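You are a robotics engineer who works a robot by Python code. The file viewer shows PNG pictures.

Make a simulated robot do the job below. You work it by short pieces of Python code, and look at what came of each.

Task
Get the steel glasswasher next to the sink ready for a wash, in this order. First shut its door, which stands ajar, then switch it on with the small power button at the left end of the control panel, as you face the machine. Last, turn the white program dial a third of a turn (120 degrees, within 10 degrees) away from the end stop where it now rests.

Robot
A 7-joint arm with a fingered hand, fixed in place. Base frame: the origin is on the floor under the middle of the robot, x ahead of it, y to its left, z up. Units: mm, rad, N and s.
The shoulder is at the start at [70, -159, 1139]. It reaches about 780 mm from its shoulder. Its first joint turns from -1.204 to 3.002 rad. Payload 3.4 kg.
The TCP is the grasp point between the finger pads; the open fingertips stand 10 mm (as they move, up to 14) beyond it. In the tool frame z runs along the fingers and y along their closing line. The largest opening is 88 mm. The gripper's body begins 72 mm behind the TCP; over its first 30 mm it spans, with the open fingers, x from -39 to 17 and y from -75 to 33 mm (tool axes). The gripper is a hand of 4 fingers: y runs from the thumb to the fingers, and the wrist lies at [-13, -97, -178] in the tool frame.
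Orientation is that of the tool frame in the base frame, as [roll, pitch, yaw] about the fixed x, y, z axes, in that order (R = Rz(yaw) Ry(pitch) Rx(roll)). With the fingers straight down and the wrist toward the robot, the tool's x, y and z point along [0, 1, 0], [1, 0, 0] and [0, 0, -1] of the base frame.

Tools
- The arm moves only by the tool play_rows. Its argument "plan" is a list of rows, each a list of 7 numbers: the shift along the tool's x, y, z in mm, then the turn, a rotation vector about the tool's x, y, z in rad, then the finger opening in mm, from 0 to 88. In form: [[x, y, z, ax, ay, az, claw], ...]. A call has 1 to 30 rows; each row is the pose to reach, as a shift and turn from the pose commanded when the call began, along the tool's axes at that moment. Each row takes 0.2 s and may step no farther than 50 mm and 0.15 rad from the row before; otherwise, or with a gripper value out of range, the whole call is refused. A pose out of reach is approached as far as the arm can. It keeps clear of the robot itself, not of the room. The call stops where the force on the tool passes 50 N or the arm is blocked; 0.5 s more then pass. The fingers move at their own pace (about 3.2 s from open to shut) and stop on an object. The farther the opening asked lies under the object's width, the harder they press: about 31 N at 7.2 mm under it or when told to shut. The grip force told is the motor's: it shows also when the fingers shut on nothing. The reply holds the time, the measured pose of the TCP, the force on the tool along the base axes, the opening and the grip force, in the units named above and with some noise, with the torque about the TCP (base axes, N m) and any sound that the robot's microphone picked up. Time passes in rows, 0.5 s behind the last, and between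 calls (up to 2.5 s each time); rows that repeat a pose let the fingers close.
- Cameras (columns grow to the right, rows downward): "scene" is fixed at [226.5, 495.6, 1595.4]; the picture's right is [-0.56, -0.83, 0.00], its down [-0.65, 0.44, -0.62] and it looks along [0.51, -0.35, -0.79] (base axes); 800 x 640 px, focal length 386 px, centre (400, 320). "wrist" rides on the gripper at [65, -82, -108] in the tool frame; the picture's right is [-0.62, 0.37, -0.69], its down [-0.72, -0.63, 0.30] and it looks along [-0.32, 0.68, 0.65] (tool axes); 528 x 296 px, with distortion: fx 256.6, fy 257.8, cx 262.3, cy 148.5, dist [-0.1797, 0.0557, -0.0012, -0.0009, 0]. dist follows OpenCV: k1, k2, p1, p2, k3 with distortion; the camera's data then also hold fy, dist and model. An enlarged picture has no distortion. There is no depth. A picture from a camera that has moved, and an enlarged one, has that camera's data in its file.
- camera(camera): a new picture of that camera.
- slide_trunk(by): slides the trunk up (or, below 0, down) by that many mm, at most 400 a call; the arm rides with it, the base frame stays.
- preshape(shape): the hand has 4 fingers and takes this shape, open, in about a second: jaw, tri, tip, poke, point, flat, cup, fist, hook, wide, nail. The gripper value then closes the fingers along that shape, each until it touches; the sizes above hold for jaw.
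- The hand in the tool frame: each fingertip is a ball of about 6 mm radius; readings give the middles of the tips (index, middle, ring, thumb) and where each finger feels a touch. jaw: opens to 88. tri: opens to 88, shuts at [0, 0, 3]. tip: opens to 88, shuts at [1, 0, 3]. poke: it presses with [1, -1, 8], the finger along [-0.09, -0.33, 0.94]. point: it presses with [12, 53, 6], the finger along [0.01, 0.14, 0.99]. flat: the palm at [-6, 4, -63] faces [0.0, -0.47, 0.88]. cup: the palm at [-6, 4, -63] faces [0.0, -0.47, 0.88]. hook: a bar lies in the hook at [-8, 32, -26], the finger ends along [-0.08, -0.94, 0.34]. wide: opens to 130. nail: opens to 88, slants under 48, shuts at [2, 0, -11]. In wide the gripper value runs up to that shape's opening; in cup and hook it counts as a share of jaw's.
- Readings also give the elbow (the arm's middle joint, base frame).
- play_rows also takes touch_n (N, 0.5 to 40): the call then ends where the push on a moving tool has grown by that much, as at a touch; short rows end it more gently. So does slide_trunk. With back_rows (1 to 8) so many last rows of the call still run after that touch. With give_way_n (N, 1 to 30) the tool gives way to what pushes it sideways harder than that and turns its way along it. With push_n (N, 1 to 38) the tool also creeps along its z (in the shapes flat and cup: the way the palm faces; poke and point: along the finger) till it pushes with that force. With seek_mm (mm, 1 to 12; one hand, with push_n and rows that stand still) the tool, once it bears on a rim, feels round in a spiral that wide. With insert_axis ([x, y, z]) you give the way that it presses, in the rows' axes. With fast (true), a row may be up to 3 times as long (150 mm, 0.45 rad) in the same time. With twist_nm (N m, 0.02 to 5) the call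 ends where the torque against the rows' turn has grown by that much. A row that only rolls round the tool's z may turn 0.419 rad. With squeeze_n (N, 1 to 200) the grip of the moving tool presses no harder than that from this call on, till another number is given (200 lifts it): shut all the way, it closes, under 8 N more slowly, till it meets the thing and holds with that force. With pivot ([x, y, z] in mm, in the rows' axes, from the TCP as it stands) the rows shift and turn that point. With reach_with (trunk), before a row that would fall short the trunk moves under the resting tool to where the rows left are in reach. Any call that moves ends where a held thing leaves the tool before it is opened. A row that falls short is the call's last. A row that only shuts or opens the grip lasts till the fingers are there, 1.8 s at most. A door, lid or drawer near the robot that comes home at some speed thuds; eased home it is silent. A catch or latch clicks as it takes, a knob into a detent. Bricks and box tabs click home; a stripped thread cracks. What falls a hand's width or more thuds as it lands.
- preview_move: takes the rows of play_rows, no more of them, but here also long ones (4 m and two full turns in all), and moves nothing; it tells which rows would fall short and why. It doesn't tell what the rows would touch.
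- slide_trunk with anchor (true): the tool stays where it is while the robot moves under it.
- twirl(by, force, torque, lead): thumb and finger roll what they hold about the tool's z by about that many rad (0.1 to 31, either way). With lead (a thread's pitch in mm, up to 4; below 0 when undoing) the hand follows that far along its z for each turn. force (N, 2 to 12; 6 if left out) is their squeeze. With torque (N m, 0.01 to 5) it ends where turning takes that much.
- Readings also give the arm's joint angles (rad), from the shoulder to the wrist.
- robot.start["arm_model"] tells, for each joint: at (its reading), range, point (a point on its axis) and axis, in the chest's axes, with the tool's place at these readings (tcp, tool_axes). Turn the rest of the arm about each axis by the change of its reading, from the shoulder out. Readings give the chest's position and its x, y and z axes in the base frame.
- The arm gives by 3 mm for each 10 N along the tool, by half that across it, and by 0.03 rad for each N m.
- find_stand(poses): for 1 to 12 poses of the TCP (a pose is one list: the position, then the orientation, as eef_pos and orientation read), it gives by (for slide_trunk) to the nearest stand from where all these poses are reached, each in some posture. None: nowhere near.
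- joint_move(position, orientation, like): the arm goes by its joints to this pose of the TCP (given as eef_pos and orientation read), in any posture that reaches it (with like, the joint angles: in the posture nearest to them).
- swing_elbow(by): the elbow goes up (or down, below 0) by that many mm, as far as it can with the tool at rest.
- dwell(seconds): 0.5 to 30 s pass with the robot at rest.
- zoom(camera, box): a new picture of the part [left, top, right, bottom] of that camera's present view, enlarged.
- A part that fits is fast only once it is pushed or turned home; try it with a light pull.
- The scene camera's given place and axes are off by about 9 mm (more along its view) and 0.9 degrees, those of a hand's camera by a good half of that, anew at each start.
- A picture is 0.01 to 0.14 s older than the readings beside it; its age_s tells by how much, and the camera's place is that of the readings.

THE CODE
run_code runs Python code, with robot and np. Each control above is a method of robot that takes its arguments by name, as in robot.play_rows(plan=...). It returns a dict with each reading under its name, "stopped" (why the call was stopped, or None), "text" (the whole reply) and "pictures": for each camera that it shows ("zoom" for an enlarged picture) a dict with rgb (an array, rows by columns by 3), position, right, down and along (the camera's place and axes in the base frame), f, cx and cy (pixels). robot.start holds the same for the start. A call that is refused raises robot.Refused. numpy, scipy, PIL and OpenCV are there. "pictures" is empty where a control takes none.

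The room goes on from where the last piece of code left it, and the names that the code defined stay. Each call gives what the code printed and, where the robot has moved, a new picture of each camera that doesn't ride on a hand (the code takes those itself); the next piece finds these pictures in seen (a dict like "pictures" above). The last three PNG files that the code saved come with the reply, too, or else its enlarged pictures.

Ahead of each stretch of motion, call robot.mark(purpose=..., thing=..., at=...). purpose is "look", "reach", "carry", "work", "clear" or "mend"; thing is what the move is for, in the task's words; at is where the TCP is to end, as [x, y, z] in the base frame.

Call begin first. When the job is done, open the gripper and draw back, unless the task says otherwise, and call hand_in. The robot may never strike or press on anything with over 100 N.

Request:
begin()

```text
The code runs in /workdir/runs/start0.
clock: 0.0
eef_pos: [534.7, -113.4, 1133.0]
orientation: [-3.14, -0.004, 1.572]
force: [0.4, 0.6, 0.8]
ft_torque: [-0.01, 0.04, 0.01]
width: 87.7
grip_force: 0.0
shape: jaw
fingertips: [[5.2, 49.9, 2.7], [-8.5, 50.9, 2.5], [-23.5, 49.9, -0.4], [0.0, -49.6, 1.4]]
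joint angles: [2.854, 0.101, 0.218, 1.728, -0.464, -0.553, 0.45]
elbow: [174.8, -182.2, 1397.1]
trunk travel left (down, up): [-761.0, 79.0]
chest position: [-9.3, -9.2, 1140.3]
chest axes: [[1.0, 0.0003, 0.0075], [-0.0004, 1.0, 0.0084], [-0.0075, -0.0084, 0.9999]]
at 0 s; pictures: scene
```

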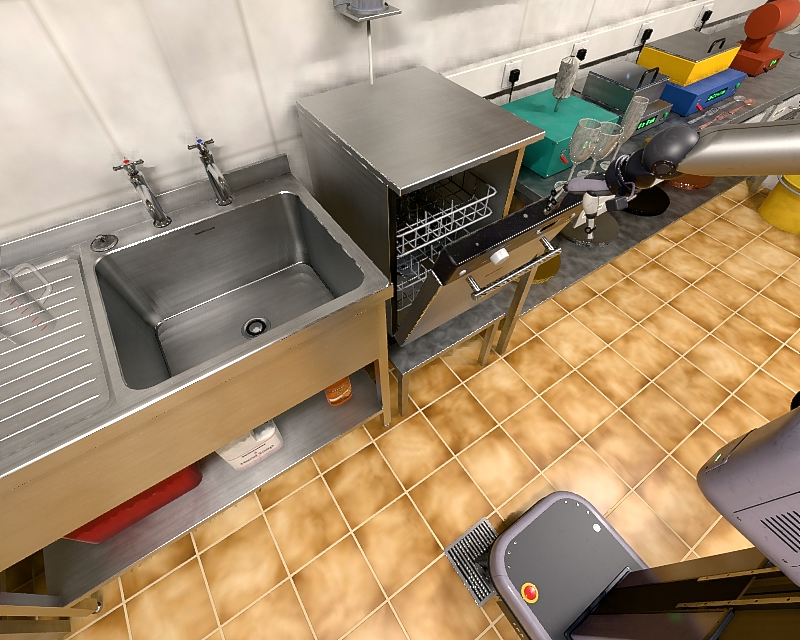

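```python
from PIL import Image
import json
s=robot.start
print({k:(v if k not in('pictures',) else None) for k,v in s.items()})
for k,p in s['pictures'].items():
    print(k,{a:b for a,b in p.items() if a!='rgb'})
w=robot.camera(camera='wrist')
p=w['pictures']['wrist']; print({a:b for a,b in p.items() if a!='rgb'})
Image.fromarray(p['rgb']).resize((1056,592)).save('w0.png')
z=robot.zoom(camera='scene',box=[380,160,620,352])
Z0=z['pictures']['zoom']; print({a:b for a,b in Z0.items() if a!='rgb'},Z0['rgb'].shape)
Image.fromarray(Z0['rgb']).save('z0.png')
z=robot.zoom(camera='scene',box=[420,200,540,300])
Z1=z['pictures']['zoom']; print({a:b for a,b in Z1.items() if a!='rgb'},Z1['rgb'].shape)
Image.fromarray(Z1['rgb']).save('z1.png')
W0=p
```

```text
{'stopped': None, 'text': 'clock: 0.0\neef_pos: [534.7, -113.4, 1133.0]\norientation: [-3.14, -0.004, 1.572]\nforce: [0.4, 0.6, 0.8]\nft_torque: [-0.01, 0.04, 0.01]\nwidth: 87.7\ngrip_force: 0.0\nshape: jaw\nfingertips: [[5.2, 49.9, 2.7], [-8.5, 50.9, 2.5], [-23.5, 49.9, -0.4], [0.0, -49.6, 1.4]]\njoint angles: [2.854, 0.101, 0.218, 1.728, -0.464, -0.553, 0.45]\nelbow: [174.8, -182.2, 1397.1]\ntrunk travel left (down, up): [-761.0, 79.0]\nchest position: [-9.3, -9.2, 1140.3]\nchest axes: [[1.0, 0.0003, 0.0075], [-0.0004, 1.0, 0.0084], [-0.0075, -0.0084, 0.9999]]', 'clock': 0.0, 'eef_pos': [534.7, -113.4, 1133.0], 'orientation': [-3.14, -0.004, 1.572], 'force': [0.4, 0.6, 0.8], 'ft_torque': [-0.01, 0.04, 0.01], 'width': 87.7, 'grip_force': 0.0, 'shape': 'jaw', 'fingertips': [[5.2, 49.9, 2.7], [-8.5, 50.9, 2.5], [-23.5, 49.9, -0.4], [0.0, -49.6, 1.4]], 'joint angles': [2.854, 0.101, 0.218, 1.728, -0.464, -0.553, 0.45], 'elbow': [174.8, -182.2, 1397.1], 'trunk travel left (down, up)': [-761.0, 79.0], 'chest position': [-9.3, -9.2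, 1140.3], 'chest axes': [[1.0, 0.0003, 0.0075], [-0.0004, 1.0, 0.0084], [-0.0075, -0.0084, 0.9999]], 'pictures': None, 'arm_model': {'at': [2.85379, 0.10071, 0.21782, 1.72805, -0.46373, -0.55275, 0.45012], 'range': [[-1.15192, 2.96706], [-0.40143, 2.56563], [-2.56563, 2.56563], [0.03491, 2.51327], [-2.86234, 2.86234], [-2.00713, 2.00713], [-3.00197, 3.00197]], 'point': [[78.5, -82.5, -0.7], [78.6, -149.2, -0.2], [102.9, -156.9, 79.8], [186.4, -169.0, 258.7], [281.4, -149.6, 246.0], [457.0, -104.9, 164.2], [489.5, -105.5, 119.8]], 'axis': [[0.0001, -1.0, 0.0084], [0.9567, -0.0024, -0.2911], [0.2896, -0.0925, 0.9527], [-0.1783, 0.9727, 0.1486], [0.8834, 0.2248, -0.4111], [0.3533, -0.8959, 0.2694], [0.5903, -0.0099, -0.8071]], 'slides': [False, False, False, False, False, False, False], 'tcp': [551.3, -94.6, -15.1], 'tool_axes': [[-0.0023, 0.9999, -0.0139], [0.9999, 0.0021, -0.0144], [-0.0143, -0.014, -0.9998]]}}
scene {'position': array([ 226.5,  495.6, 1595.4]), 'right': array([-0.5617, -0.8273,  0.    ]), 'down': array([-0.6512,  0.4421, -0.6168]), 'along': array([ 0.5103, -0.3465, -0.7871]), 'f': 385.9, 'cx': 400.0, 'cy': 320.0, 'age_s': 0.103}
wrist {'position': array([ 452.9,  -49.5, 1240.3]), 'right': array([ 0.3694, -0.6201,  0.6921]), 'down': array([-0.6273, -0.7158, -0.3067]), 'along': array([ 0.6856, -0.3209, -0.6534]), 'f': 256.6, 'cx': 262.3, 'cy': 148.5, 'fy': 257.8, 'dist': array([-0.1797,  0.0557, -0.0012, -0.0009,  0.    ]), 'model': 'radial', 'age_s': 0.02}
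{'position': array([ 452.9,  -49.5, 1240.3]), 'right': array([ 0.3694, -0.6201,  0.6921]), 'down': array([-0.6273, -0.7158, -0.3067]), 'along': array([ 0.6856, -0.3209, -0.6534]), 'f': 256.6, 'cx': 262.3, 'cy': 148.5, 'fy': 257.8, 'dist': array([-0.1797,  0.0557, -0.0012, -0.0009,  0.    ]), 'model': 'radial', 'age_s': 0.02}
{'position': array([ 226.5,  495.6, 1595.4]), 'right': array([-0.5617, -0.8273,  0.    ]), 'down': array([-0.6512,  0.4421, -0.6168]), 'along': array([ 0.5103, -0.3465, -0.7871]), 'f': 1286.4, 'cx': 66.7, 'cy': 533.3, 'age_s': 0.103} (640, 800, 3)
{'position': array([ 226.5,  495.6, 1595.4]), 'right': array([-0.5617, -0.8273,  0.    ]), 'down': array([-0.6512,  0.4421, -0.6168]), 'along': array([ 0.5103, -0.3465, -0.7871]), 'f': 2470.0, 'cx': -112.0, 'cy': 768.0, 'age_s': 0.103} (640, 800, 3)
at 0 s; pictures: w0.png, z0.png, z1.png
```

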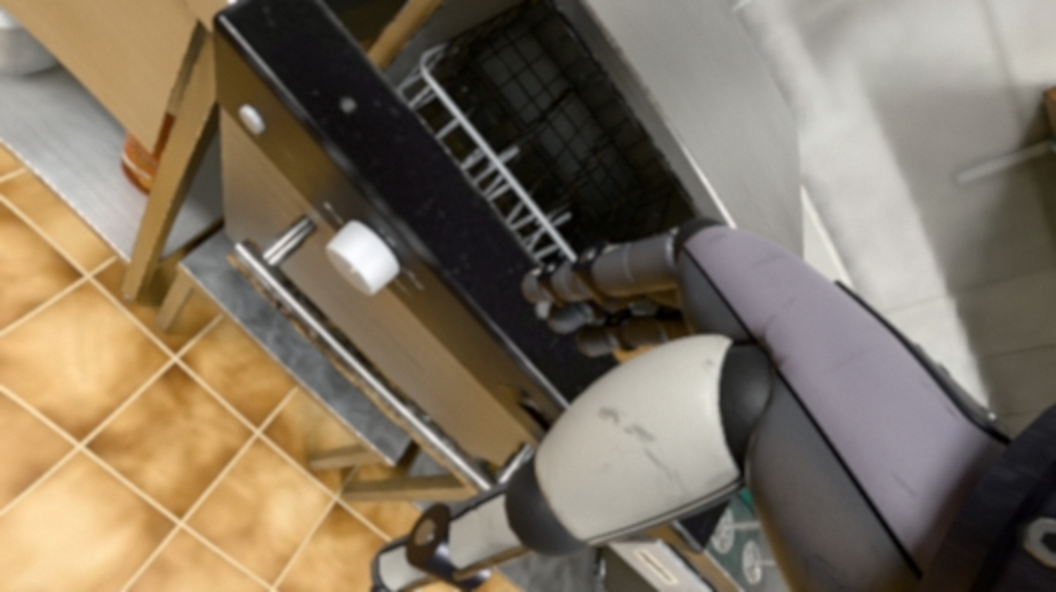

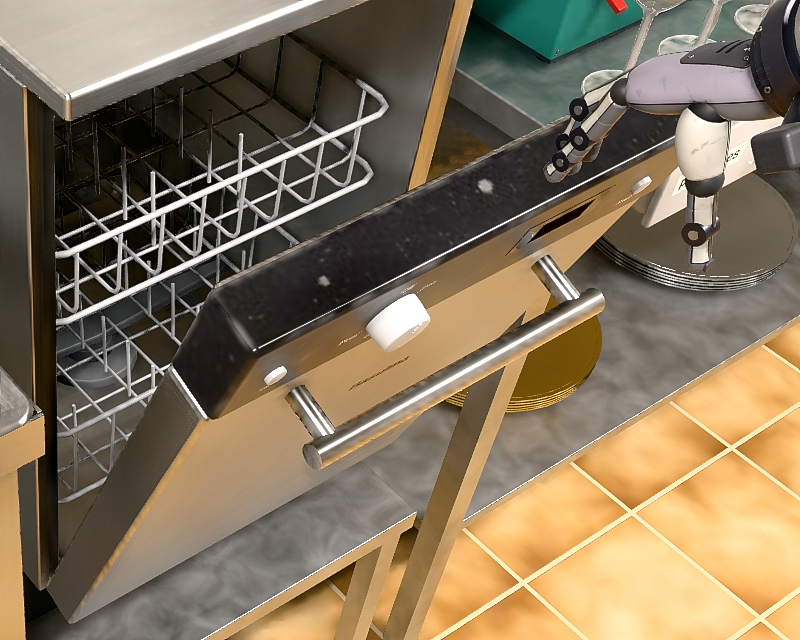

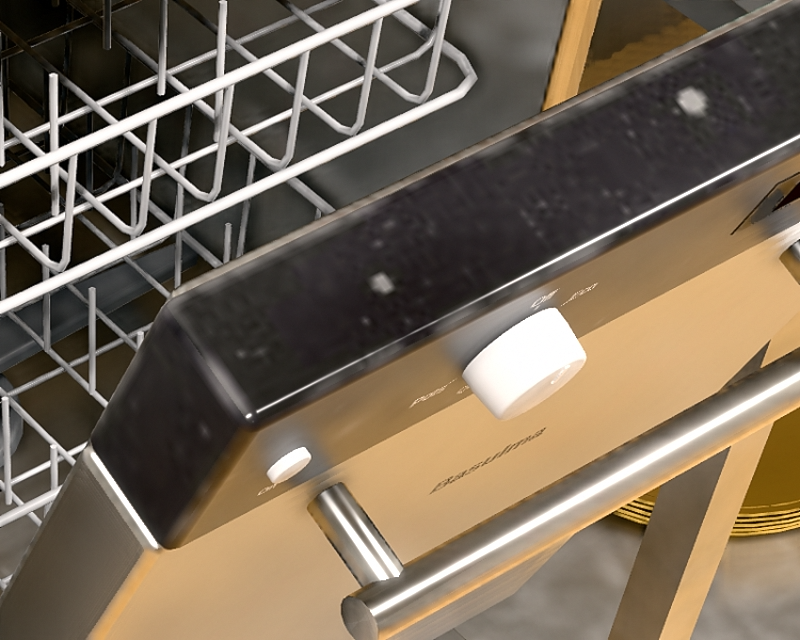

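```python
import cv2
from scipy.spatial.transform import Rotation as Rot
def zoom(cam,box,name):
    z=robot.zoom(camera=cam,box=box)['pictures']['zoom']
    Image.fromarray(z['rgb']).save(name); print(name,z['rgb'].shape,z['f'],z['cx'],z['cy']); return z
def ray(p,u,v):
    if 'dist' in p and p['dist'] is not None:
        K=np.array([[p['f'],0,p['cx']],[0,p.get('fy',p['f']),p['cy']],[0,0,1]])
        x,y=cv2.undistortPoints(np.array([[[u,v]]],float),K,np.array(p['dist']))[0,0]
    else:
        x=(u-p['cx'])/p['f']; y=(v-p['cy'])/p.get('fy',p['f'])
    d=np.array(p['along'])+x*np.array(p['right'])+y*np.array(p['down'])
    return np.array(p['position'],float),d/np.linalg.norm(d)
def tri(*rs):
    A=np.zeros((3,3));b=np.zeros(3)
    for o,d in rs:
        M=np.eye(3)-np.outer(d,d);A+=M;b+=M@o
    x=np.linalg.solve(A,b)
    return x.round(1),[round(float(np.linalg.norm(np.cross(x-o,d))),1) for o,d in rs]
def proj(p,X):
    v=np.array(X,float)-p['position']; z=v@p['along']
    return np.array([p['cx']+p['f']*(v@p['right'])/z,p['cy']+p.get('fy',p['f'])*(v@p['down'])/z])
WZ0=zoom('wrist',[60,0,324,200],'wz0.png')
Z2=zoom('scene',[280,50,620,400],'z2.png')
Z3=zoom('scene',[365,270,485,390],'z3.png')
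```

```text
wz0.png (296, 528, 3) 332.8 372.4 221.1
z2.png (640, 800, 3) 705.7 308.6 493.7
z3.png (640, 800, 3) 2058.3 266.7 266.7
at 0 s; pictures: wz0.png, z2.png, z3.png
```

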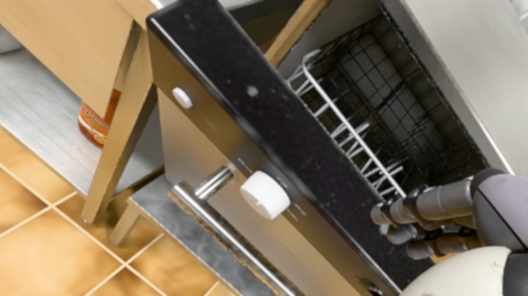

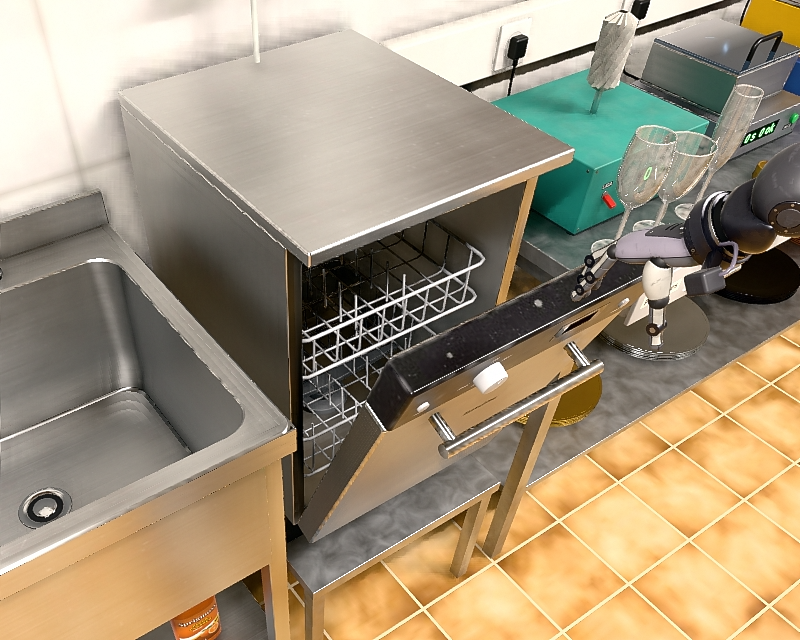

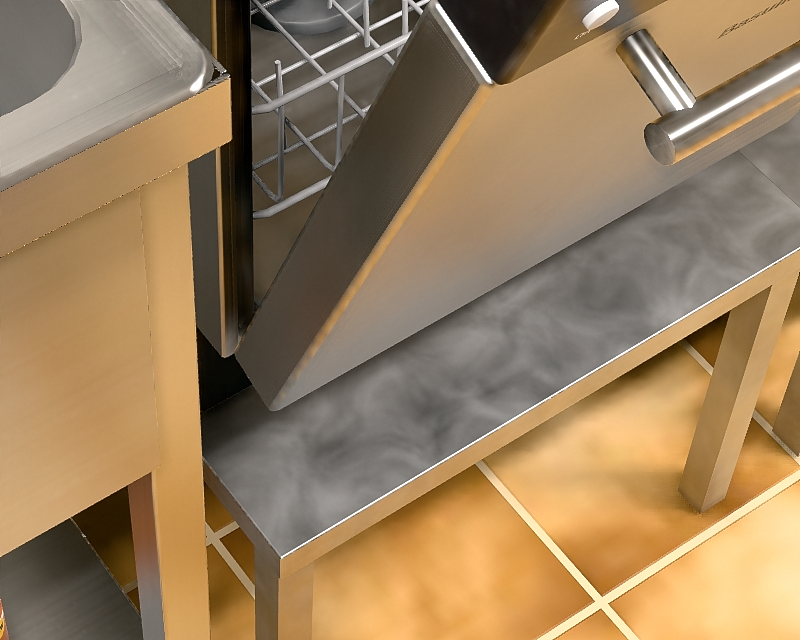

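```python
pts={
'button':((Z1,291,464),(W0,250/2,119/2)),
'dialface':((Z1,543,384),(W0,348/2,268/2)),
'spot1':((Z1,381,283),(W0,348/2,104/2)),
'spot2':((Z1,692,101),(W0,541/2,310/2)),
'doorTLfront':((Z1,249,418),(W0,217/2,17/2)),
'barLend':((Z1,360,618),(W0,238/2,249/2)),
'postLbase':((Z1,326,495),(W0,308/2,222/2)),
'postRbase':((Z0,541,262),(W0,527/2,448/2)),
'standL':((Z3,281,557),(W0,181/2,265/2)),
}
for k,v in pts.items(): print(k,tri(*[ray(*a) for a in v]))
def onz(r,z): o,d=r; return (o+d*(z-o[2])/d[2]).round(1)
for z in (1050,1080,1100,1130):
    print(z,[onz(ray(Z2,*u),z) for u in [(309,254),(574,150),(349,29),(119,92)]])
S=s['pictures']['scene']
R0=Rot.from_euler('xyz',s['orientation']).as_matrix()
for t in s['fingertips']: print(proj(Z0,np.array(s['eef_pos'])+R0@t))
WZ1=zoom('wrist',[90,40,220,160],'wz1.png')
WZ2=zoom('wrist',[250,0,450,170],'wz2.png')
Z4=zoom('scene',[470,235,530,283],'z4.png')
```

```text
button (array([652.9,  34.3, 980.8]), [3.8, 3.8])
dialface (array([633.9, -68.1, 979. ]), [4.2, 4.2])
spot1 (array([ 662.6,   -2.4, 1038.7]), [2.9, 2.9])
spot2 (array([ 680.1, -168.9, 1031.5]), [3.1, 3.1])
doorTLfront (array([ 641.5,   70.3, 1031.3]), [3.7, 3.7])
barLend (array([641.7,  -8.6, 882.5]), [4.9, 4.9])
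postLbase (array([689.4, -27.7, 899.2]), [3.8, 3.8])
postRbase (array([ 700.5, -311.5,  881. ]), [4.2, 4.2])
standL (array([808.8,  87.3, 364.3]), [1.4, 1.4])
1050 [array([ 916.9,   26.2, 1050. ]), array([ 917. , -482.6, 1050. ]), array([1525. , -485.1, 1050. ]), array([1517.3,   25.4, 1050. ])]
1080 [array([ 878.9,   52. , 1080. ]), array([ 879.1, -428.8, 1080. ]), array([1453.6, -431.2, 1080. ]), array([1446.3,   51.3, 1080. ])]
1100 [array([ 853.6,   69.2, 1100. ]), array([ 853.7, -393. , 1100. ]), array([1406. , -395.2, 1100. ]), array([1399. ,   68.5, 1100. ])]
1130 [array([ 815.6,   95. , 1130. ]), array([ 815.7, -339.1, 1130. ]), array([1334.5, -341.3, 1130. ]), array([1328. ,   94.4, 1130. ])]
[572.95421166 171.52631876]
[587.6766283  162.49499979]
[607.78738556 150.66315106]
[718.29252132 257.77796138]
wz1.png (296, 528, 3) 572.3 525.5 268.0
wz2.png (296, 528, 3) 391.6 108.4 259.6
z4.png (640, 800, 3) 5145.8 -933.3 1133.3
at 0 s; pictures: wz1.png, wz2.png, z4.png
```

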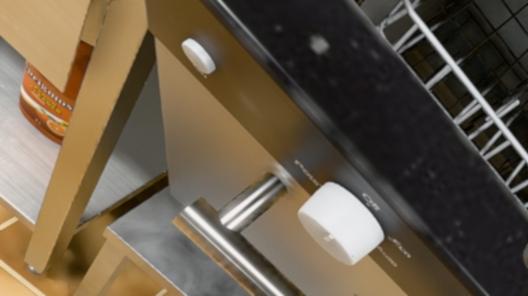

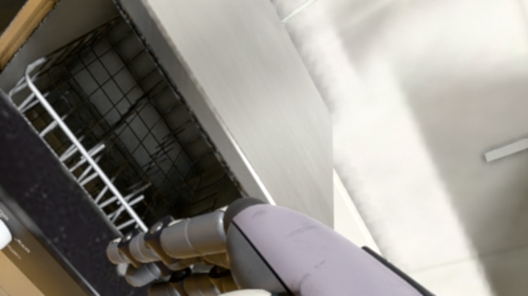

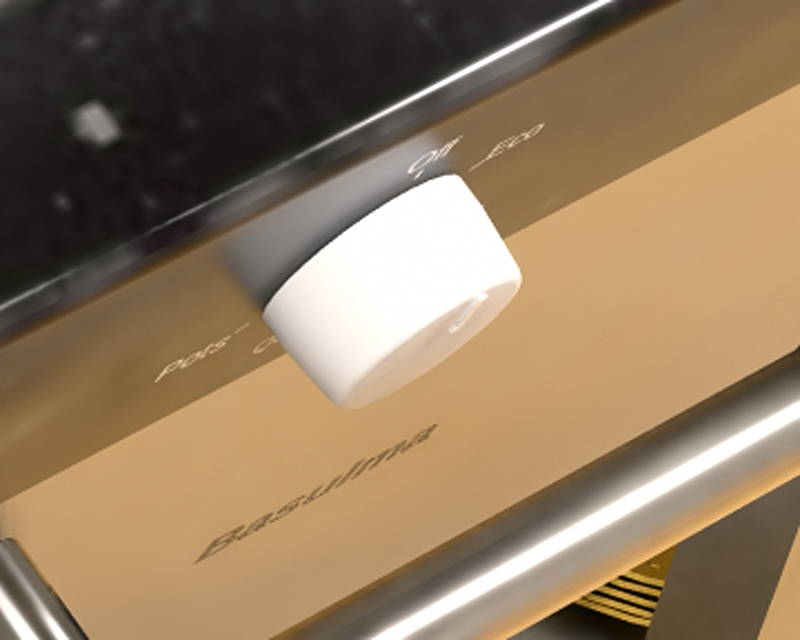

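```python
def ony(r,y): o,d=r; return (o+d*(y-o[1])/d[1]).round(1)
def onx(r,x): o,d=r; return (o+d*(x-o[0])/d[0]).round(1)
for y in (70,76):
  print(y)
  for n,a in dict(botfront=(Z3,272,411),botback=(Z3,236,354),panelbotfront=(Z3,497,84),panelbotback=(Z3,432,3),topfront=(Z1,249,420),topback=(Z1,170,294),bodybot=(Z3,225,356),bodytop=(Z0,24,88),lidcorner=(Z0,68,95),lidcornerbot=(Z0,70,120)).items():
    print(n,ony(ray(*a),y))
print('topedge right', [ (y,ony(ray(Z0,675,137),y)) for y in (-330,-350,-380)])
print('bar R', [ (y,ony(ray(Z0,597,300),y)) for y in (-330,-350,-380)])
print('bar L', [ (y,ony(ray(Z1,360,618),y)) for y in (20,0,-10)])
# line-based
def plane(p,a,b):
    o,d1=ray(p,*a);_,d2=ray(p,*b);n=np.cross(d1,d2);n/=np.linalg.norm(n);return n,n@o
def line(pl1,pl2,ys):
    return [np.linalg.solve(np.array([pl1[0],pl2[0],[0,1,0]]),[pl1[1],pl2[1],y]).round(1) for y in ys]
print('bar',line(plane(Z0,(316,457),(596,301)),plane(W0,(240/2,250/2),(488/2,485/2)),[0,-150,-300]))
print('dooredge',line(plane(Z0,(256,349),(674,138)),plane(W0,(222/2,20/2),(565/2,402/2)),[60,-150,-300]))
print('lid',line(plane(Z2,(310,254),(572,151)),plane(WZ2,(222,122),(274,203)),[60,-150,-300]))
print('postL',tri(ray(Z1,326,493),ray(WZ1,279,182)), tri(ray(Z1,360,618),ray(WZ1,186,214)),tri(ray(Z4,440,335),ray(WZ1,325,238)),tri(ray(Z1,291,466),ray(WZ1,194,57)))
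```

```text
70
botfront [847.1  70.  482.8]
botback [889.1  70.  498. ]
panelbotfront [676.1  70.  943.8]
panelbotback [723.7  70.  953.6]
topfront [ 644.3   70.  1032.8]
topback [ 688.8   70.  1054.1]
bodybot [902.7  70.  480.1]
bodytop [ 906.6   70.  1078.3]
lidcorner [ 851.8   70.  1102.3]
lidcornerbot [ 849.4   70.  1084.6]
76
botfront [838.4  76.  498.5]
botback [879.8  76.  513.5]
panelbotfront [669.7  76.  952.9]
panelbotback [716.7  76.  962.7]
topfront [ 638.4   76.  1040.7]
topback [ 682.3   76.  1061.7]
bodybot [893.2  76.  495.8]
bodytop [ 897.    76.  1085.6]
lidcorner [ 843.    76.  1109.3]
lidcornerbot [ 840.6   76.  1091.8]
topedge right [(-330, array([ 647.2, -330. , 1031.3])), (-350, array([ 657.4, -350. , 1017.7])), (-380, array([ 672.7, -380. ,  997.2]))]
bar R [(-330, array([ 653.3, -330. ,  869.3])), (-350, array([ 663.6, -350. ,  851.7])), (-380, array([ 679.1, -380. ,  825.3]))]
bar L [(20, array([622.5,  20. , 924.5])), (0, array([639.2,   0. , 896.3])), (-10, array([647.5, -10. , 882.2]))]
bar [array([579.7,   0. , 993.3]), array([ 583.6, -150. ,  987.1]), array([ 587.4, -300. ,  981. ])]
dooredge [array([696.6,  60. , 964.9]), array([ 694.7, -150. ,  967.3]), array([ 693.4, -300. ,  968.9])]
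lid [array([ 845.6,   60. , 1105.8]), array([ 844. , -150. , 1107.2]), array([ 842.9, -300. , 1108.2])]
postL (array([691.3, -29.1, 898.5]), [3.3, 3.3]) (array([641.3,  -9. , 881.7]), [5.6, 5.6]) (array([633. , -69.3, 978.8]), [4.2, 4.2]) (array([652.2,  34.6, 980.2]), [4.1, 4.1])
at 0 s; pictures: none, as the robot has not moved
```

```python
from scipy.optimize import least_squares
AM=s['arm_model']
def fk(q,r=None,full=False):
    r=r or s
    R=np.eye(3);t=np.zeros(3);P=[]
    for i in range(7):
        a=np.array(AM['axis'][i]);a=a/np.linalg.norm(a);p=np.array(AM['point'][i])
        P.append(R@p+t)
        Ri=Rot.from_rotvec(a*(q[i]-AM['at'][i])).as_matrix()
        t=R@(p-Ri@p)+t;R=R@Ri
    C=np.array(r['chest axes']).T;c=np.array(r['chest position'])
    pos=C@(R@np.array(AM['tcp'])+t)+c;Rt=C@R@np.array(AM['tool_axes']).T
    if full: return pos,Rt,[C@p+c for p in P]
    return pos,Rt
print(fk(s['joint angles'],full=True))
Z5=zoom('scene',[530,170,610,250],'z5.png')
for t in s['fingertips']: print(proj(Z5,np.array(s['eef_pos'])+R0@t))
Z6=zoom('scene',[380,160,510,270],'z6.png')
print('rack right corner',[ony(ray(Z0,385,105),y) for y in (-330,-350,-365)])
print('rack left corner',[ony(ray(W0,213,31),y) for y in (10,25,40)])
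for x in (800,810,820,830,840):
  for tilt in (0,10,20):
    ps=[]
    for roll in (-150,-90,-30):
        R=Rot.from_euler('x',roll,degrees=True)*Rot.from_euler('y',tilt,degrees=True)*Rot.from_matrix(np.array([[0,1,0],[0,0,1],[1,0,0]]).T)
        ps.append([x,-69,1035]+list(R.as_euler('xyz')))
    print(x,tilt,robot.find_stand(poses=ps)['text'])
```

```text
(array([ 542.13164621, -103.52028041, 1128.66565305]), array([[-0.00281556,  1.00000735, -0.0066812 ],
       [ 1.00001514,  0.002741  , -0.0056683 ],
       [-0.00557784, -0.00676838, -0.99992529]]), [array([  69.23825,  -91.67057, 1139.49582]), array([  69.36119251, -158.37473999, 1139.43625969]), array([  93.04676726, -166.76368535, 1219.54847289]), array([ 175.1701659 , -180.39307907, 1398.96944539]), array([ 270.25932573, -160.84614542, 1387.17907636]), array([ 446.47338179, -115.36491706, 1307.14382637]), array([ 479.31167347, -115.57765653, 1262.99071052])])
z5.png (640, 800, 3) 3087.5 -960.0 1200.0
[255.06520407 331.70379288]
[290.40060625 310.02764447]
[338.66861234 281.62991984]
[603.89296454 538.71712202]
z6.png (640, 800, 3) 2245.4 138.2 930.9
rack right corner [array([ 921.7, -330. ,  907.7]), array([ 938.6, -350. ,  891. ]), array([ 951.2, -365. ,  878.6])]
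rack left corner [array([829.4,  10. , 973. ]), array([924.3,  25. , 905.6]), array([1019.2,   40. ,  838.2])]
800 0 by: None
800 10 by: -100.0
800 20 by: -100.0
810 0 by: None
810 10 by: None
810 20 by: None
820 0 by: None
820 10 by: None
820 20 by: None
830 0 by: None
830 10 by: None
830 20 by: None
840 0 by: None
840 10 by: None
840 20 by: None
at 0 s; pictures: scene, z5.png, z6.png
```

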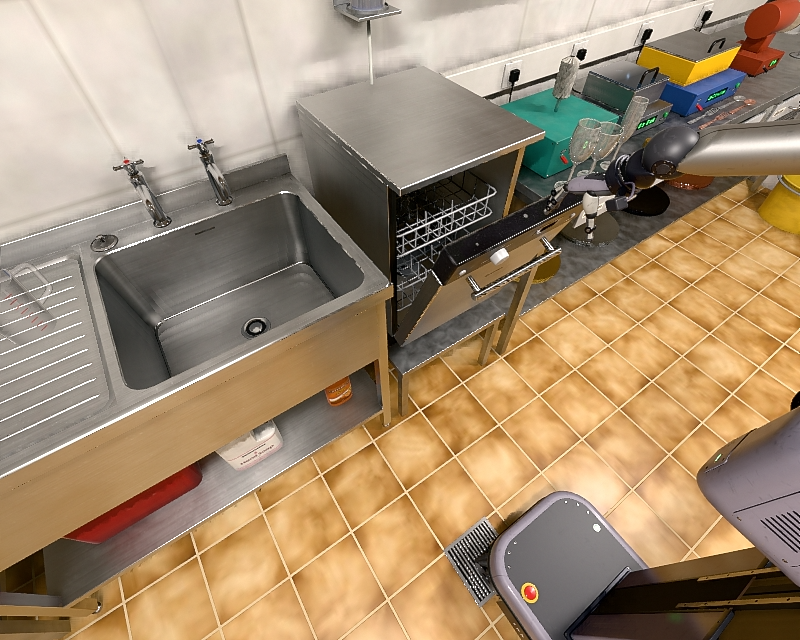

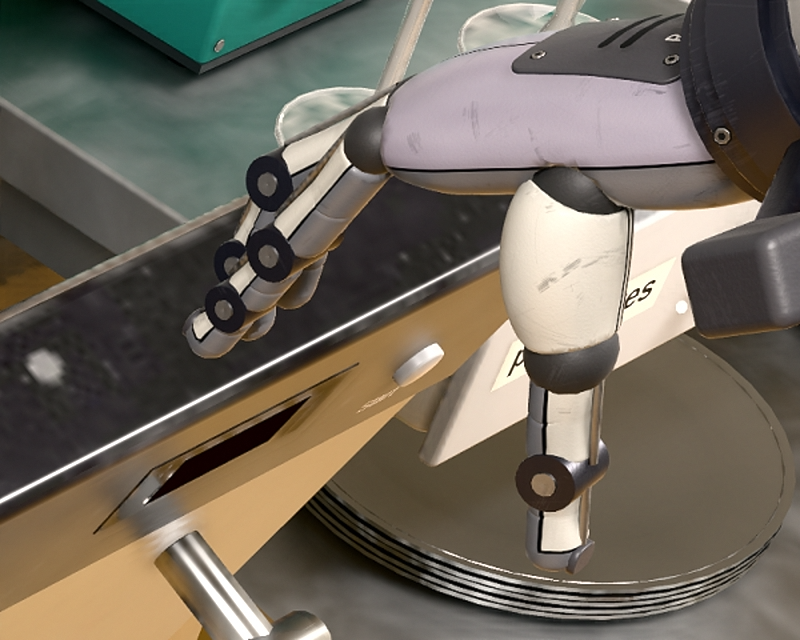

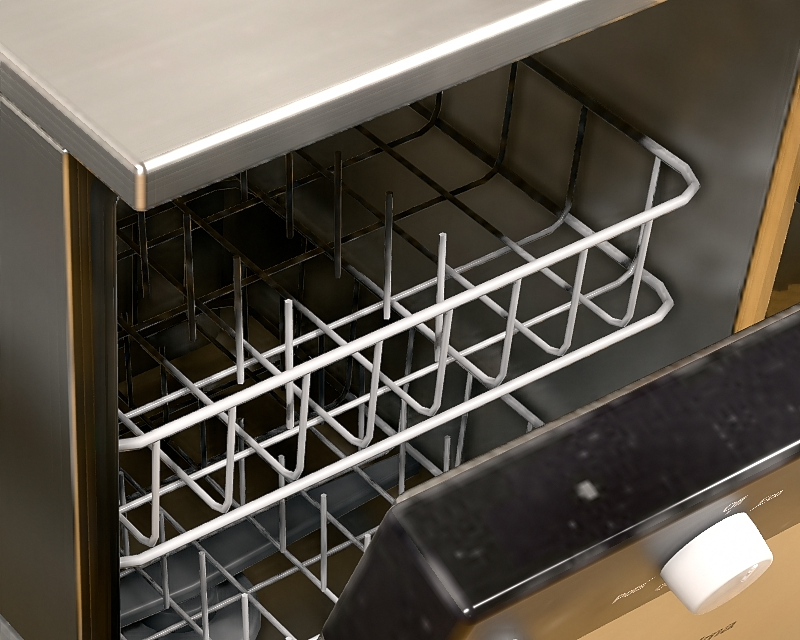

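```python
def adj(p,e):
    q=dict(p);R=Rot.from_rotvec(e[3:6]).as_matrix()
    q['position']=np.array(p['position'])+e[:3]
    for k in('right','down','along'): q[k]=R@np.array(p[k])
    return q
def angres(p,u,v,X):
    o,d=ray(p,u,v);w=np.array(X)-o;w=w/np.linalg.norm(w);c=np.cross(d,w)
    return [c@p['right'],c@p['down'],c@p['along']]
tips=[np.array(s['eef_pos'])+R0@t for t in s['fingertips']]
obs={'button':((Z1,291,466),(WZ1,194,57)),'dial':((Z4,436,338),(WZ1,325,238)),'spot1':((Z1,381,283),(WZ1,319,44)),
'spot2':((Z1,692,101),(W0,270.2,155)),'TL':((Z1,249,418),(WZ0,148,17)),'post':((Z1,326,493),(WZ1,279,182)),'stand':((Z3,281,557),(WZ1,106,231)),
'sinkfoot':((S,387,424),(WZ1,36,268))}
names=list(obs)
X0=np.concatenate([tri(*[ray(*a) for a in obs[k]])[0] for k in names])
def res(x):
    es,ew=x[:6],x[6:12];r=list(es[:3]/6)+list(es[3:]/0.009)+list(ew[:3]/3)+list(ew[3:]/0.006)
    for i,k in enumerate(names):
        X=x[12+3*i:15+3*i];a,b=obs[k]
        r+=list(np.array(angres(adj(a[0],es),a[1],a[2],X))/0.002)+list(np.array(angres(adj(b[0],ew),b[1],b[2],X))/0.004)
        if k=='sinkfoot': r.append((X[2]-5)/15)
    r+=list(np.array(angres(adj(Z5,es),208,335,tips[0]))/0.003)+list(np.array(angres(adj(Z5,es),555,545,tips[3]))/0.003)
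    # lid is a level rectangle
    L=[ (lambda o,d:o+d*(1100-o[2])/d[2])(*ray(adj(Z2,es),*u)) for u in [(309,254),(574,150),(349,29),(119,92)]]
    r+=list((L[0]+L[2]-L[1]-L[3])[:2]/6)
    return r
o=least_squares(res,np.r_[np.zeros(12),X0],x_scale=np.r_[[5]*3,[.01]*3,[5]*3,[.01]*3,[5]*len(X0)])
ES,EW=o.x[:6],o.x[6:12];print(ES.round(4),EW.round(4),o.cost)
sd=np.sqrt(np.diag(np.linalg.inv(o.jac.T@o.jac)))
for i,k in enumerate(names): print(k,o.x[12+3*i:15+3*i].round(1),sd[12+3*i:15+3*i].round(1))
yL=o.x[12+3*4+1]
for n,a in dict(botfront=(Z3,272,411),botback=(Z3,236,354),panelbotfront=(Z3,497,84),panelbotback=(Z3,432,3),topfront=(Z1,249,420),topback=(Z1,170,294),bodybot=(Z3,225,356),bodytop=(Z0,24,88),lidcorner=(Z0,68,95),lidcornerbot=(Z0,70,120)).items():
    print(n,ony(ray(adj(a[0],ES),*a[1:]),yL),ony(ray(adj(a[0],ES),*a[1:]),yL+3))
def rel(p0,R0,p,R,w):
    return list(R0.T@(np.array(p)-p0))+list(Rot.from_matrix(R0.T@R).as_rotvec())+[w]
RX=np.array([[0,1,0],[0,0,1],[1,0,0]],float).T
def ori(roll=0,tilt=0,yaw=0):
    return (Rot.from_euler('z',yaw,degrees=True)*Rot.from_euler('x',roll,degrees=True)*Rot.from_euler('y',tilt,degrees=True)).as_matrix()@RX
P0=np.array(s['eef_pos'])
for x in (810,830,850):
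    print(x,robot.preview_move(plan=[rel(P0,R0,[600,-160,1139],ori(0,28),88),rel(P0,R0,[x,-160,1139],ori(0,28),88)])['text'])
```

```text
[-3.9278e+00 -4.9346e+00  1.7084e+00  1.2000e-03 -1.6000e-03 -7.1000e-03] [ 2.3864e+00 -9.2450e-01  3.1823e+00 -1.6000e-03  1.5000e-03 -3.0000e-04] 4.0295279980685805
button [645.4  30.8 988.7] [3.4 2.8 4.3]
dial [625.4 -70.  988.6] [3.7 3.5 5.3]
spot1 [ 653.7   -5.2 1048.1] [3.6 2.8 3.9]
spot2 [ 661.9 -159.6 1049.5] [6.  6.  6.3]
TL [ 634.6   66.2 1039.7] [3.2 2.6 3.6]
post [683.1 -31.3 909.5] [4.2 3.4 5.8]
stand [798.8  84.2 380. ] [ 7.7  5.1 14.3]
sinkfoot [816.3 154.9   3.9] [ 8.1  6.3 13.6]
botfront [835.7  66.2 496.2] [831.4  69.2 504. ]
botback [876.7  66.2 512.1] [872.1  69.2 519.8]
panelbotfront [666.4  66.2 951.2] [663.2  69.2 955.8]
panelbotback [713.2  66.2 961.6] [709.7  69.2 966.1]
topfront [ 634.8   66.2 1039.3] [ 631.9   69.2 1043.2]
topback [ 678.6   66.2 1060.9] [ 675.3   69.2 1064.7]
bodybot [890.1  66.2 494.6] [885.4  69.2 502.4]
bodytop [ 891.9   66.2 1087.1] [ 887.2   69.2 1090.7]
lidcorner [ 838.3   66.2 1110.3] [ 833.9   69.2 1113.7]
lidcornerbot [ 835.9   66.2 1092.7] [ 831.6   69.2 1096.3]
810 every row is in reach
fingertips at the last pose, as now bent (base frame): [[836.0, -153.0, 1179.0], [837.0, -167.0, 1180.0], [835.0, -181.0, 1181.0], [789.0, -158.0, 1092.0]]
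830 every row is in reach
fingertips at the last pose, as now bent (base frame): [[856.0, -153.0, 1179.0], [857.0, -167.0, 1180.0], [855.0, -181.0, 1181.0], [809.0, -158.0, 1092.0]]
850 would fall short: row 2 (row 2: the arm is stretched; short by 5.0 mm and 0.0 rad; no clear posture reaches the last pose from here; with reach_with the robot looks for a place from which the rows are in reach)
fingertips at the last pose, as now bent (base frame): [[876.0, -153.0, 1179.0], [877.0, -167.0, 1180.0], [875.0, -181.0, 1181.0], [829.0, -158.0, 1092.0]]
at 0 s; pictures: scene
```

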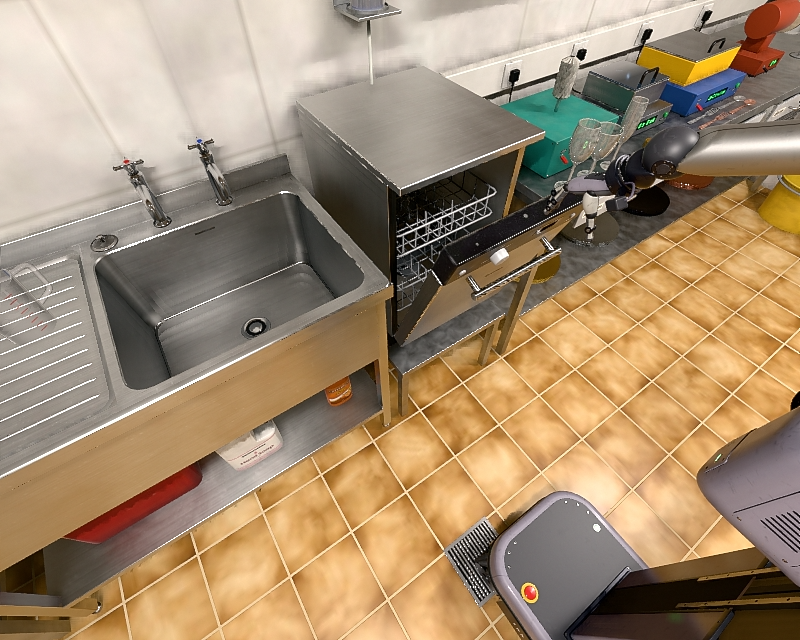

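```python
A=lambda p:adj(p,ES)
n,c=plane(A(Z0),(316,457),(596,301))
base=np.array([683.1,-31.3,909.5]);nd=np.array([-0.938,0,-0.347])
d=(c-n@base)/(n@nd);print('bar off',d,base+d*nd,'n',n)
for y in (-31,-160,-290):
    b=base.copy();b[1]=y;d=(c-n@b)/(n@nd);print(y,d,b+d*nd)
n1,c1=plane(A(Z1),(405,566),(770,370));n2,c2=plane(A(Z1),(385,638),(795,415))
B=np.array([634,-100,891]);print('bar dia',abs((n1@B-c1)-(n2@B-c2)))
print('dial dia',np.hypot(458-265,176-310)/Z4['f']*((np.array([640,-70,995])-Z4['position'])@Z4['along']))
print('btn dia',np.hypot(311-272,458-483)/Z1['f']*((np.array([645,31,989])-Z4['position'])@Z4['along']))
def pv(poses,dz=0,p0=None,r0=None):
    p0=P0 if p0 is None else p0; r0=R0 if r0 is None else r0
    t=robot.preview_move(plan=[rel(p0,r0,np.array(p)+[0,0,dz],R,88) for p,R in poses])['text']
    return t.split('\nfingertips')[0]
pre=[([560,-160,940],ori(0,25)),([638,-160,890],ori(0,20)),([790,-160,950],ori(0,40)),([740,-160,990],ori(0,35))]
print(pv(pre,105))
for roll in (0,-30,-60,-90,-120,-150):
    for tilt in (0,10):
        print(roll,tilt,pv(pre+[([770,-70,1043],ori(roll,tilt)),([850,-70,1043],ori(roll,tilt))],100)[:140])
```

```text
bar off 52.45210540380184 [633.89992513 -31.3        891.29911942] n [-0.86236118  0.00501202 -0.50626877]
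-31 52.450578233024316 [633.90135762 -31.         891.29964935]
-160 53.10726166732764 [ 633.28538856 -160.          891.0717802 ]
-290 53.76903567088899 [ 632.66464454 -290.          890.84214462]
bar dia 20.81785730126694
dial dia 40.16094222337047
btn dia 15.976325440034834
every row is in reach
0 0 would fall short: row 6 (row 6: the arm is stretched; short by 41.0 mm and 0.0 rad; no clear posture reaches the last pose from here; with r
0 10 would fall short: row 6 (row 6: the arm is stretched; short by 25.0 mm and 0.0 rad; no clear posture reaches the last pose from here; with r
-30 0 would fall short: row 6 (row 6: the arm is stretched; short by 34.0 mm and 0.0 rad; no clear posture reaches the last pose from here; with r
-30 10 would fall short: row 6 (row 6: the arm is stretched; short by 17.0 mm and 0.0 rad; no clear posture reaches the last pose from here; with r
-60 0 would fall short: row 6 (row 6: the arm is stretched; short by 29.0 mm and 0.0 rad; no clear posture reaches the last pose from here; with r
-60 10 would fall short: row 6 (row 6: the arm is stretched; short by 17.0 mm and 0.0 rad; no clear posture reaches the last pose from here; with r
-90 0 would fall short: row 6 (row 6: the arm is stretched; short by 30.0 mm and 0.0 rad; no clear posture reaches the last pose from here; with r
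-90 10 would fall short: row 6 (row 6: the arm is stretched; short by 15.0 mm and 0.0 rad; no clear posture reaches the last pose from here; with r
-120 0 would fall short: row 6 (row 6: the arm is stretched; short by 32.0 mm and 0.0 rad; no clear posture reaches the last pose from here; with r
-120 10 would fall short: row 6 (row 6: the arm is stretched; short by 18.0 mm and 0.0 rad; no clear posture reaches the last pose from here; with r
-150 0 would fall short: row 6 (row 6: the arm is stretched; short by 39.0 mm and 0.0 rad; no clear posture reaches the last pose from here; with r
-150 10 would fall short: row 6 (row 6: the arm is stretched; short by 22.0 mm and 0.0 rad; no clear posture reaches the last pose from here; with r
at 0 s; pictures: scene
```

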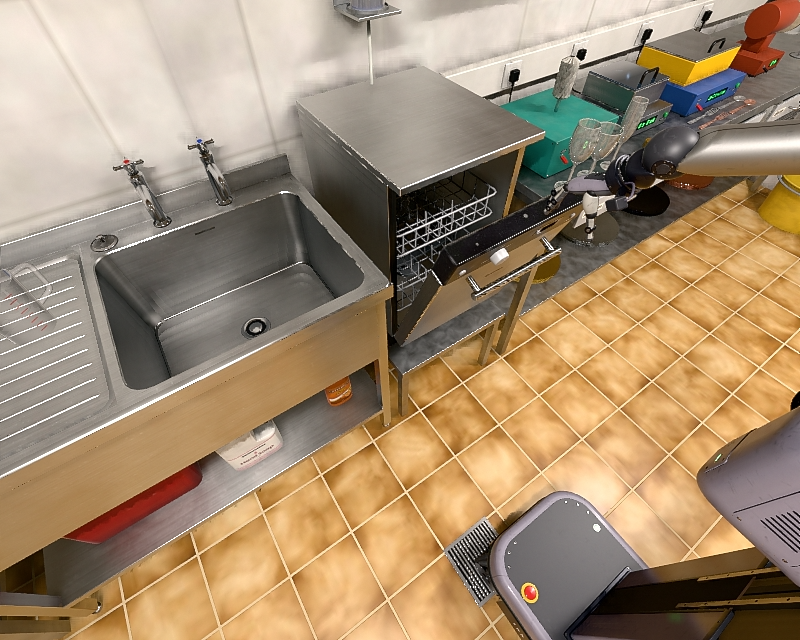

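```python
from scipy.spatial.transform import Slerp
from scipy.interpolate import CubicSpline
last=s
def cur(): return np.array(last['eef_pos'],float),Rot.from_euler('xyz',last['orientation']).as_matrix()
def show(r):
    global last
    last=r; print(r['text']); return r
def play(poses,base=None,**kw):
    p0,r0=base if base is not None else cur()
    return show(robot.play_rows(plan=[[float(v) for v in rel(p0,r0,p,R,w)] for p,R,w in poses],**kw))
def ease(n,a=0.6):
    t=np.arange(1,n+1)/n; return (1-a)*t+a*(3*t**2-2*t**3)
def bez(pts,t):
    pts=[np.array(p,float) for p in pts]
    while len(pts)>1: pts=[(1-t)*a+t*b for a,b in zip(pts,pts[1:])]
    return pts[0]
def path(pts,Ra,Rb,w,n):
    sl=Slerp([0,1],Rot.from_matrix([Ra,Rb]))
    return [(bez(pts,t),sl(min(t,1)).as_matrix(),w) for t in ease(n)]
def wrist(name):
    p=robot.camera(camera='wrist')['pictures']['wrist']
    Image.fromarray(p['rgb']).resize((1056,592),Image.BICUBIC).save(name); return p
robot.mark(purpose='reach',thing='glasswasher door handle',at=[637,-160,890])
show(robot.slide_trunk(by=-110))
p,R=cur()
if last['stopped'] is None:
    play(path([p,[525,-155,935],[595,-160,905]],R,ori(0,20),52,12))
W1=wrist('w1.png')
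Z7=zoom('scene',[470,220,600,324],'z7.png')
p,R=cur()
for t in last['fingertips']: print(p+R@t,proj(A(Z7),p+R@t))
```

```text
clock: 1.8
eef_pos: [535.1, -114.0, 1023.2]
orientation: [3.138, -0.006, 1.575]
force: [0.3, 0.1, -0.6]
ft_torque: [-0.02, -0.01, -0.01]
width: 87.7
grip_force: 0.0
shape: jaw
fingertips: [[5.2, 49.9, 2.7], [-8.5, 50.9, 2.5], [-23.5, 49.9, -0.4], [0.0, -49.6, 1.4]]
joint angles: [2.857, 0.103, 0.218, 1.73, -0.463, -0.553, 0.449]
elbow: [173.7, -180.8, 1285.1]
trunk travel left (down, up): [-651.0, 189.0]
chest position: [-7.5, -9.4, 1029.2]
chest axes: [[1.0, -0.0001, 0.0075], [0.0, 1.0, 0.0086], [-0.0075, -0.0086, 0.9999]]
clock: 5.9
eef_pos: [594.3, -159.9, 902.8]
orientation: [1.922, 0.004, 1.569]
force: [-0.5, 0.4, -0.2]
ft_torque: [0.0, -0.02, 0.0]
width: 52.2
grip_force: 0.1
shape: jaw
fingertips: [[5.0, 32.1, 1.9], [-9.1, 32.2, 2.3], [-23.2, 32.5, 0.0], [0.3, -32.6, 3.4]]
joint angles: [2.128, -0.099, -0.08, 1.957, 0.072, 1.679, 0.099]
elbow: [320.1, -133.7, 1151.0]
joints allow a turn about the tool's z of: [4.712, -0.873]
trunk travel left (down, up): [-651.0, 189.0]
chest position: [-7.8, -8.7, 1030.7]
chest axes: [[1.0, -0.0001, 0.0072], [0.0, 1.0, 0.0085], [-0.0072, -0.0085, 0.9999]]
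z7.png (640, 800, 3) 2375.0 -430.8 615.4
[ 607.13650243 -154.80514288  932.26670386] [359.92209694 295.38448738]
[ 607.52116001 -168.90591866  932.27938868] [384.16254493 280.6807276 ]
[ 605.43944514 -182.99779736  933.40873273] [413.49395605 267.62149954]
[ 586.27746393 -159.71270975  871.01928513] [366.96125943 426.7598582 ]
at 6 s; pictures: scene, w1.png, z7.png
```

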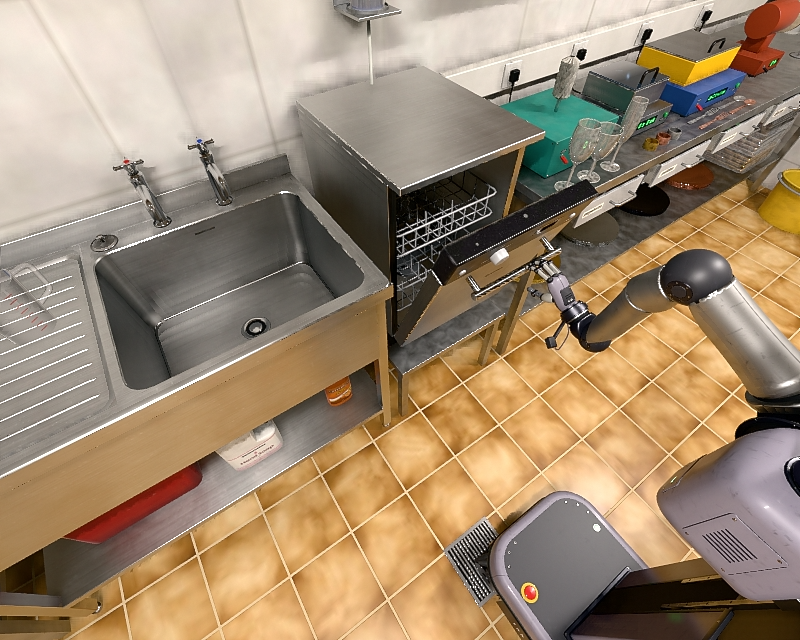

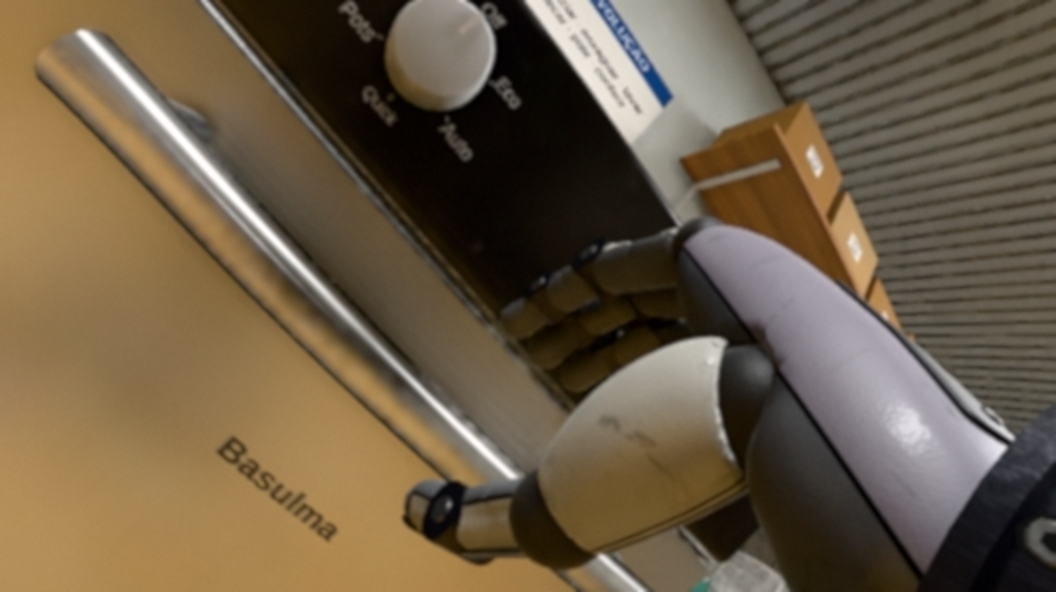

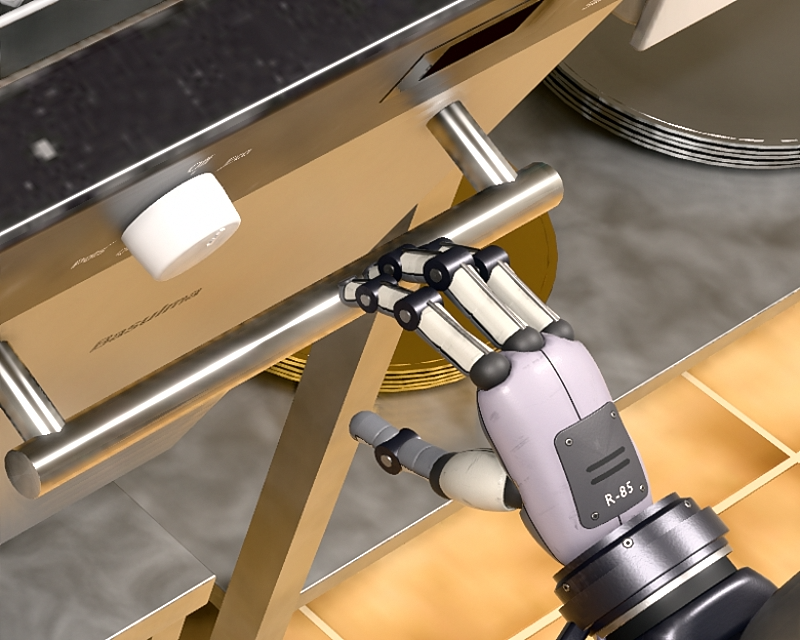

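```python
pa=plane(W1,(105/2,35/2),(524/2,474/2));pb=plane(W1,(40/2,78/2),(447/2,479/2))
nm=pa[0]+pb[0];nm/=np.linalg.norm(nm);pm=(nm,nm@W1['position'])
print('bar',line(plane(A(Z0),(316,457),(596,301)),pm,[-20,-160]))
print('ang',np.degrees(np.arccos(pa[0]@pb[0])), 'dist for 20.5',10.25/np.sin(np.arccos(pa[0]@pb[0])/2))
print('dial',tri(ray(A(Z4),436,338),ray(W1,444/2,42/2),ray(adj(WZ1,EW),325,238)))
WZ3=zoom('wrist',[150,0,300,100],'wz3.png')
```

```text
bar [array([636.2, -20. , 887.4]), array([ 635.9, -160. ,  886.6])]
ang 6.895488369747228 dist for 20.5 170.4408099250713
dial (array([626.7, -69.3, 986.5]), [2.1, 2.9, 0.9])
wz3.png (296, 528, 3) 670.6 372.1 423.3
at 6 s; pictures: wz3.png
```

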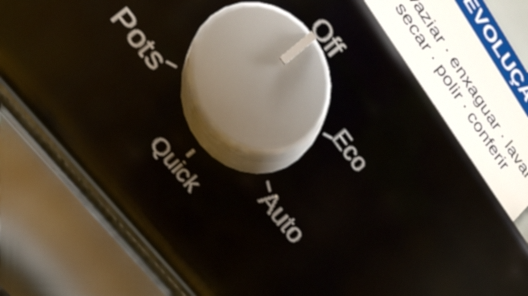

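```python
robot.mark(purpose='reach',thing='glasswasher door handle',at=[639,-160,887])
CMD=(np.array([594.5,-160,903.5]),ori(0,20))
G=np.array([639.,-160,886.5])
rows=path([CMD[0],G],CMD[1],CMD[1],42,4)+[(G,CMD[1],14)]
play(rows,base=CMD); CMD=(G,CMD[1])
Z8=zoom('scene',[490,230,580,302],'z8.png')
W2=wrist('w2.png')
```

```text
clock: 8.4
eef_pos: [643.4, -158.9, 882.8]
orientation: [1.929, 0.004, 1.572]
force: [7.8, 0.0, -0.6]
ft_torque: [0.03, 0.12, 0.02]
width: 10.8
grip_force: 4.7
shape: jaw
fingertips: [[4.0, 11.1, 2.7], [-9.3, 11.2, 2.3], [-23.2, 13.2, -0.4], [0.7, -6.5, 0.4]]
touch: [[4.3, 13.2, -6.0], [-9.2, 11.2, -4.0], [-23.7, 12.3, -4.4], [1.3, -4.7, -5.7]]
joint angles: [2.012, -0.087, -0.087, 1.721, 0.068, 1.553, 0.087]
elbow: [333.8, -137.1, 1123.4]
joints allow a turn about the tool's z of: [6.283, -1.222]
trunk travel left (down, up): [-651.0, 189.0]
chest position: [-5.4, -9.4, 1030.8]
chest axes: [[1.0, 0.0, 0.005], [-0.0001, 1.0, 0.0087], [-0.005, -0.0087, 0.9999]]
z8.png (640, 800, 3) 3430.5 -800.0 800.0
at 8 s; pictures: scene, z8.png, w2.png
```

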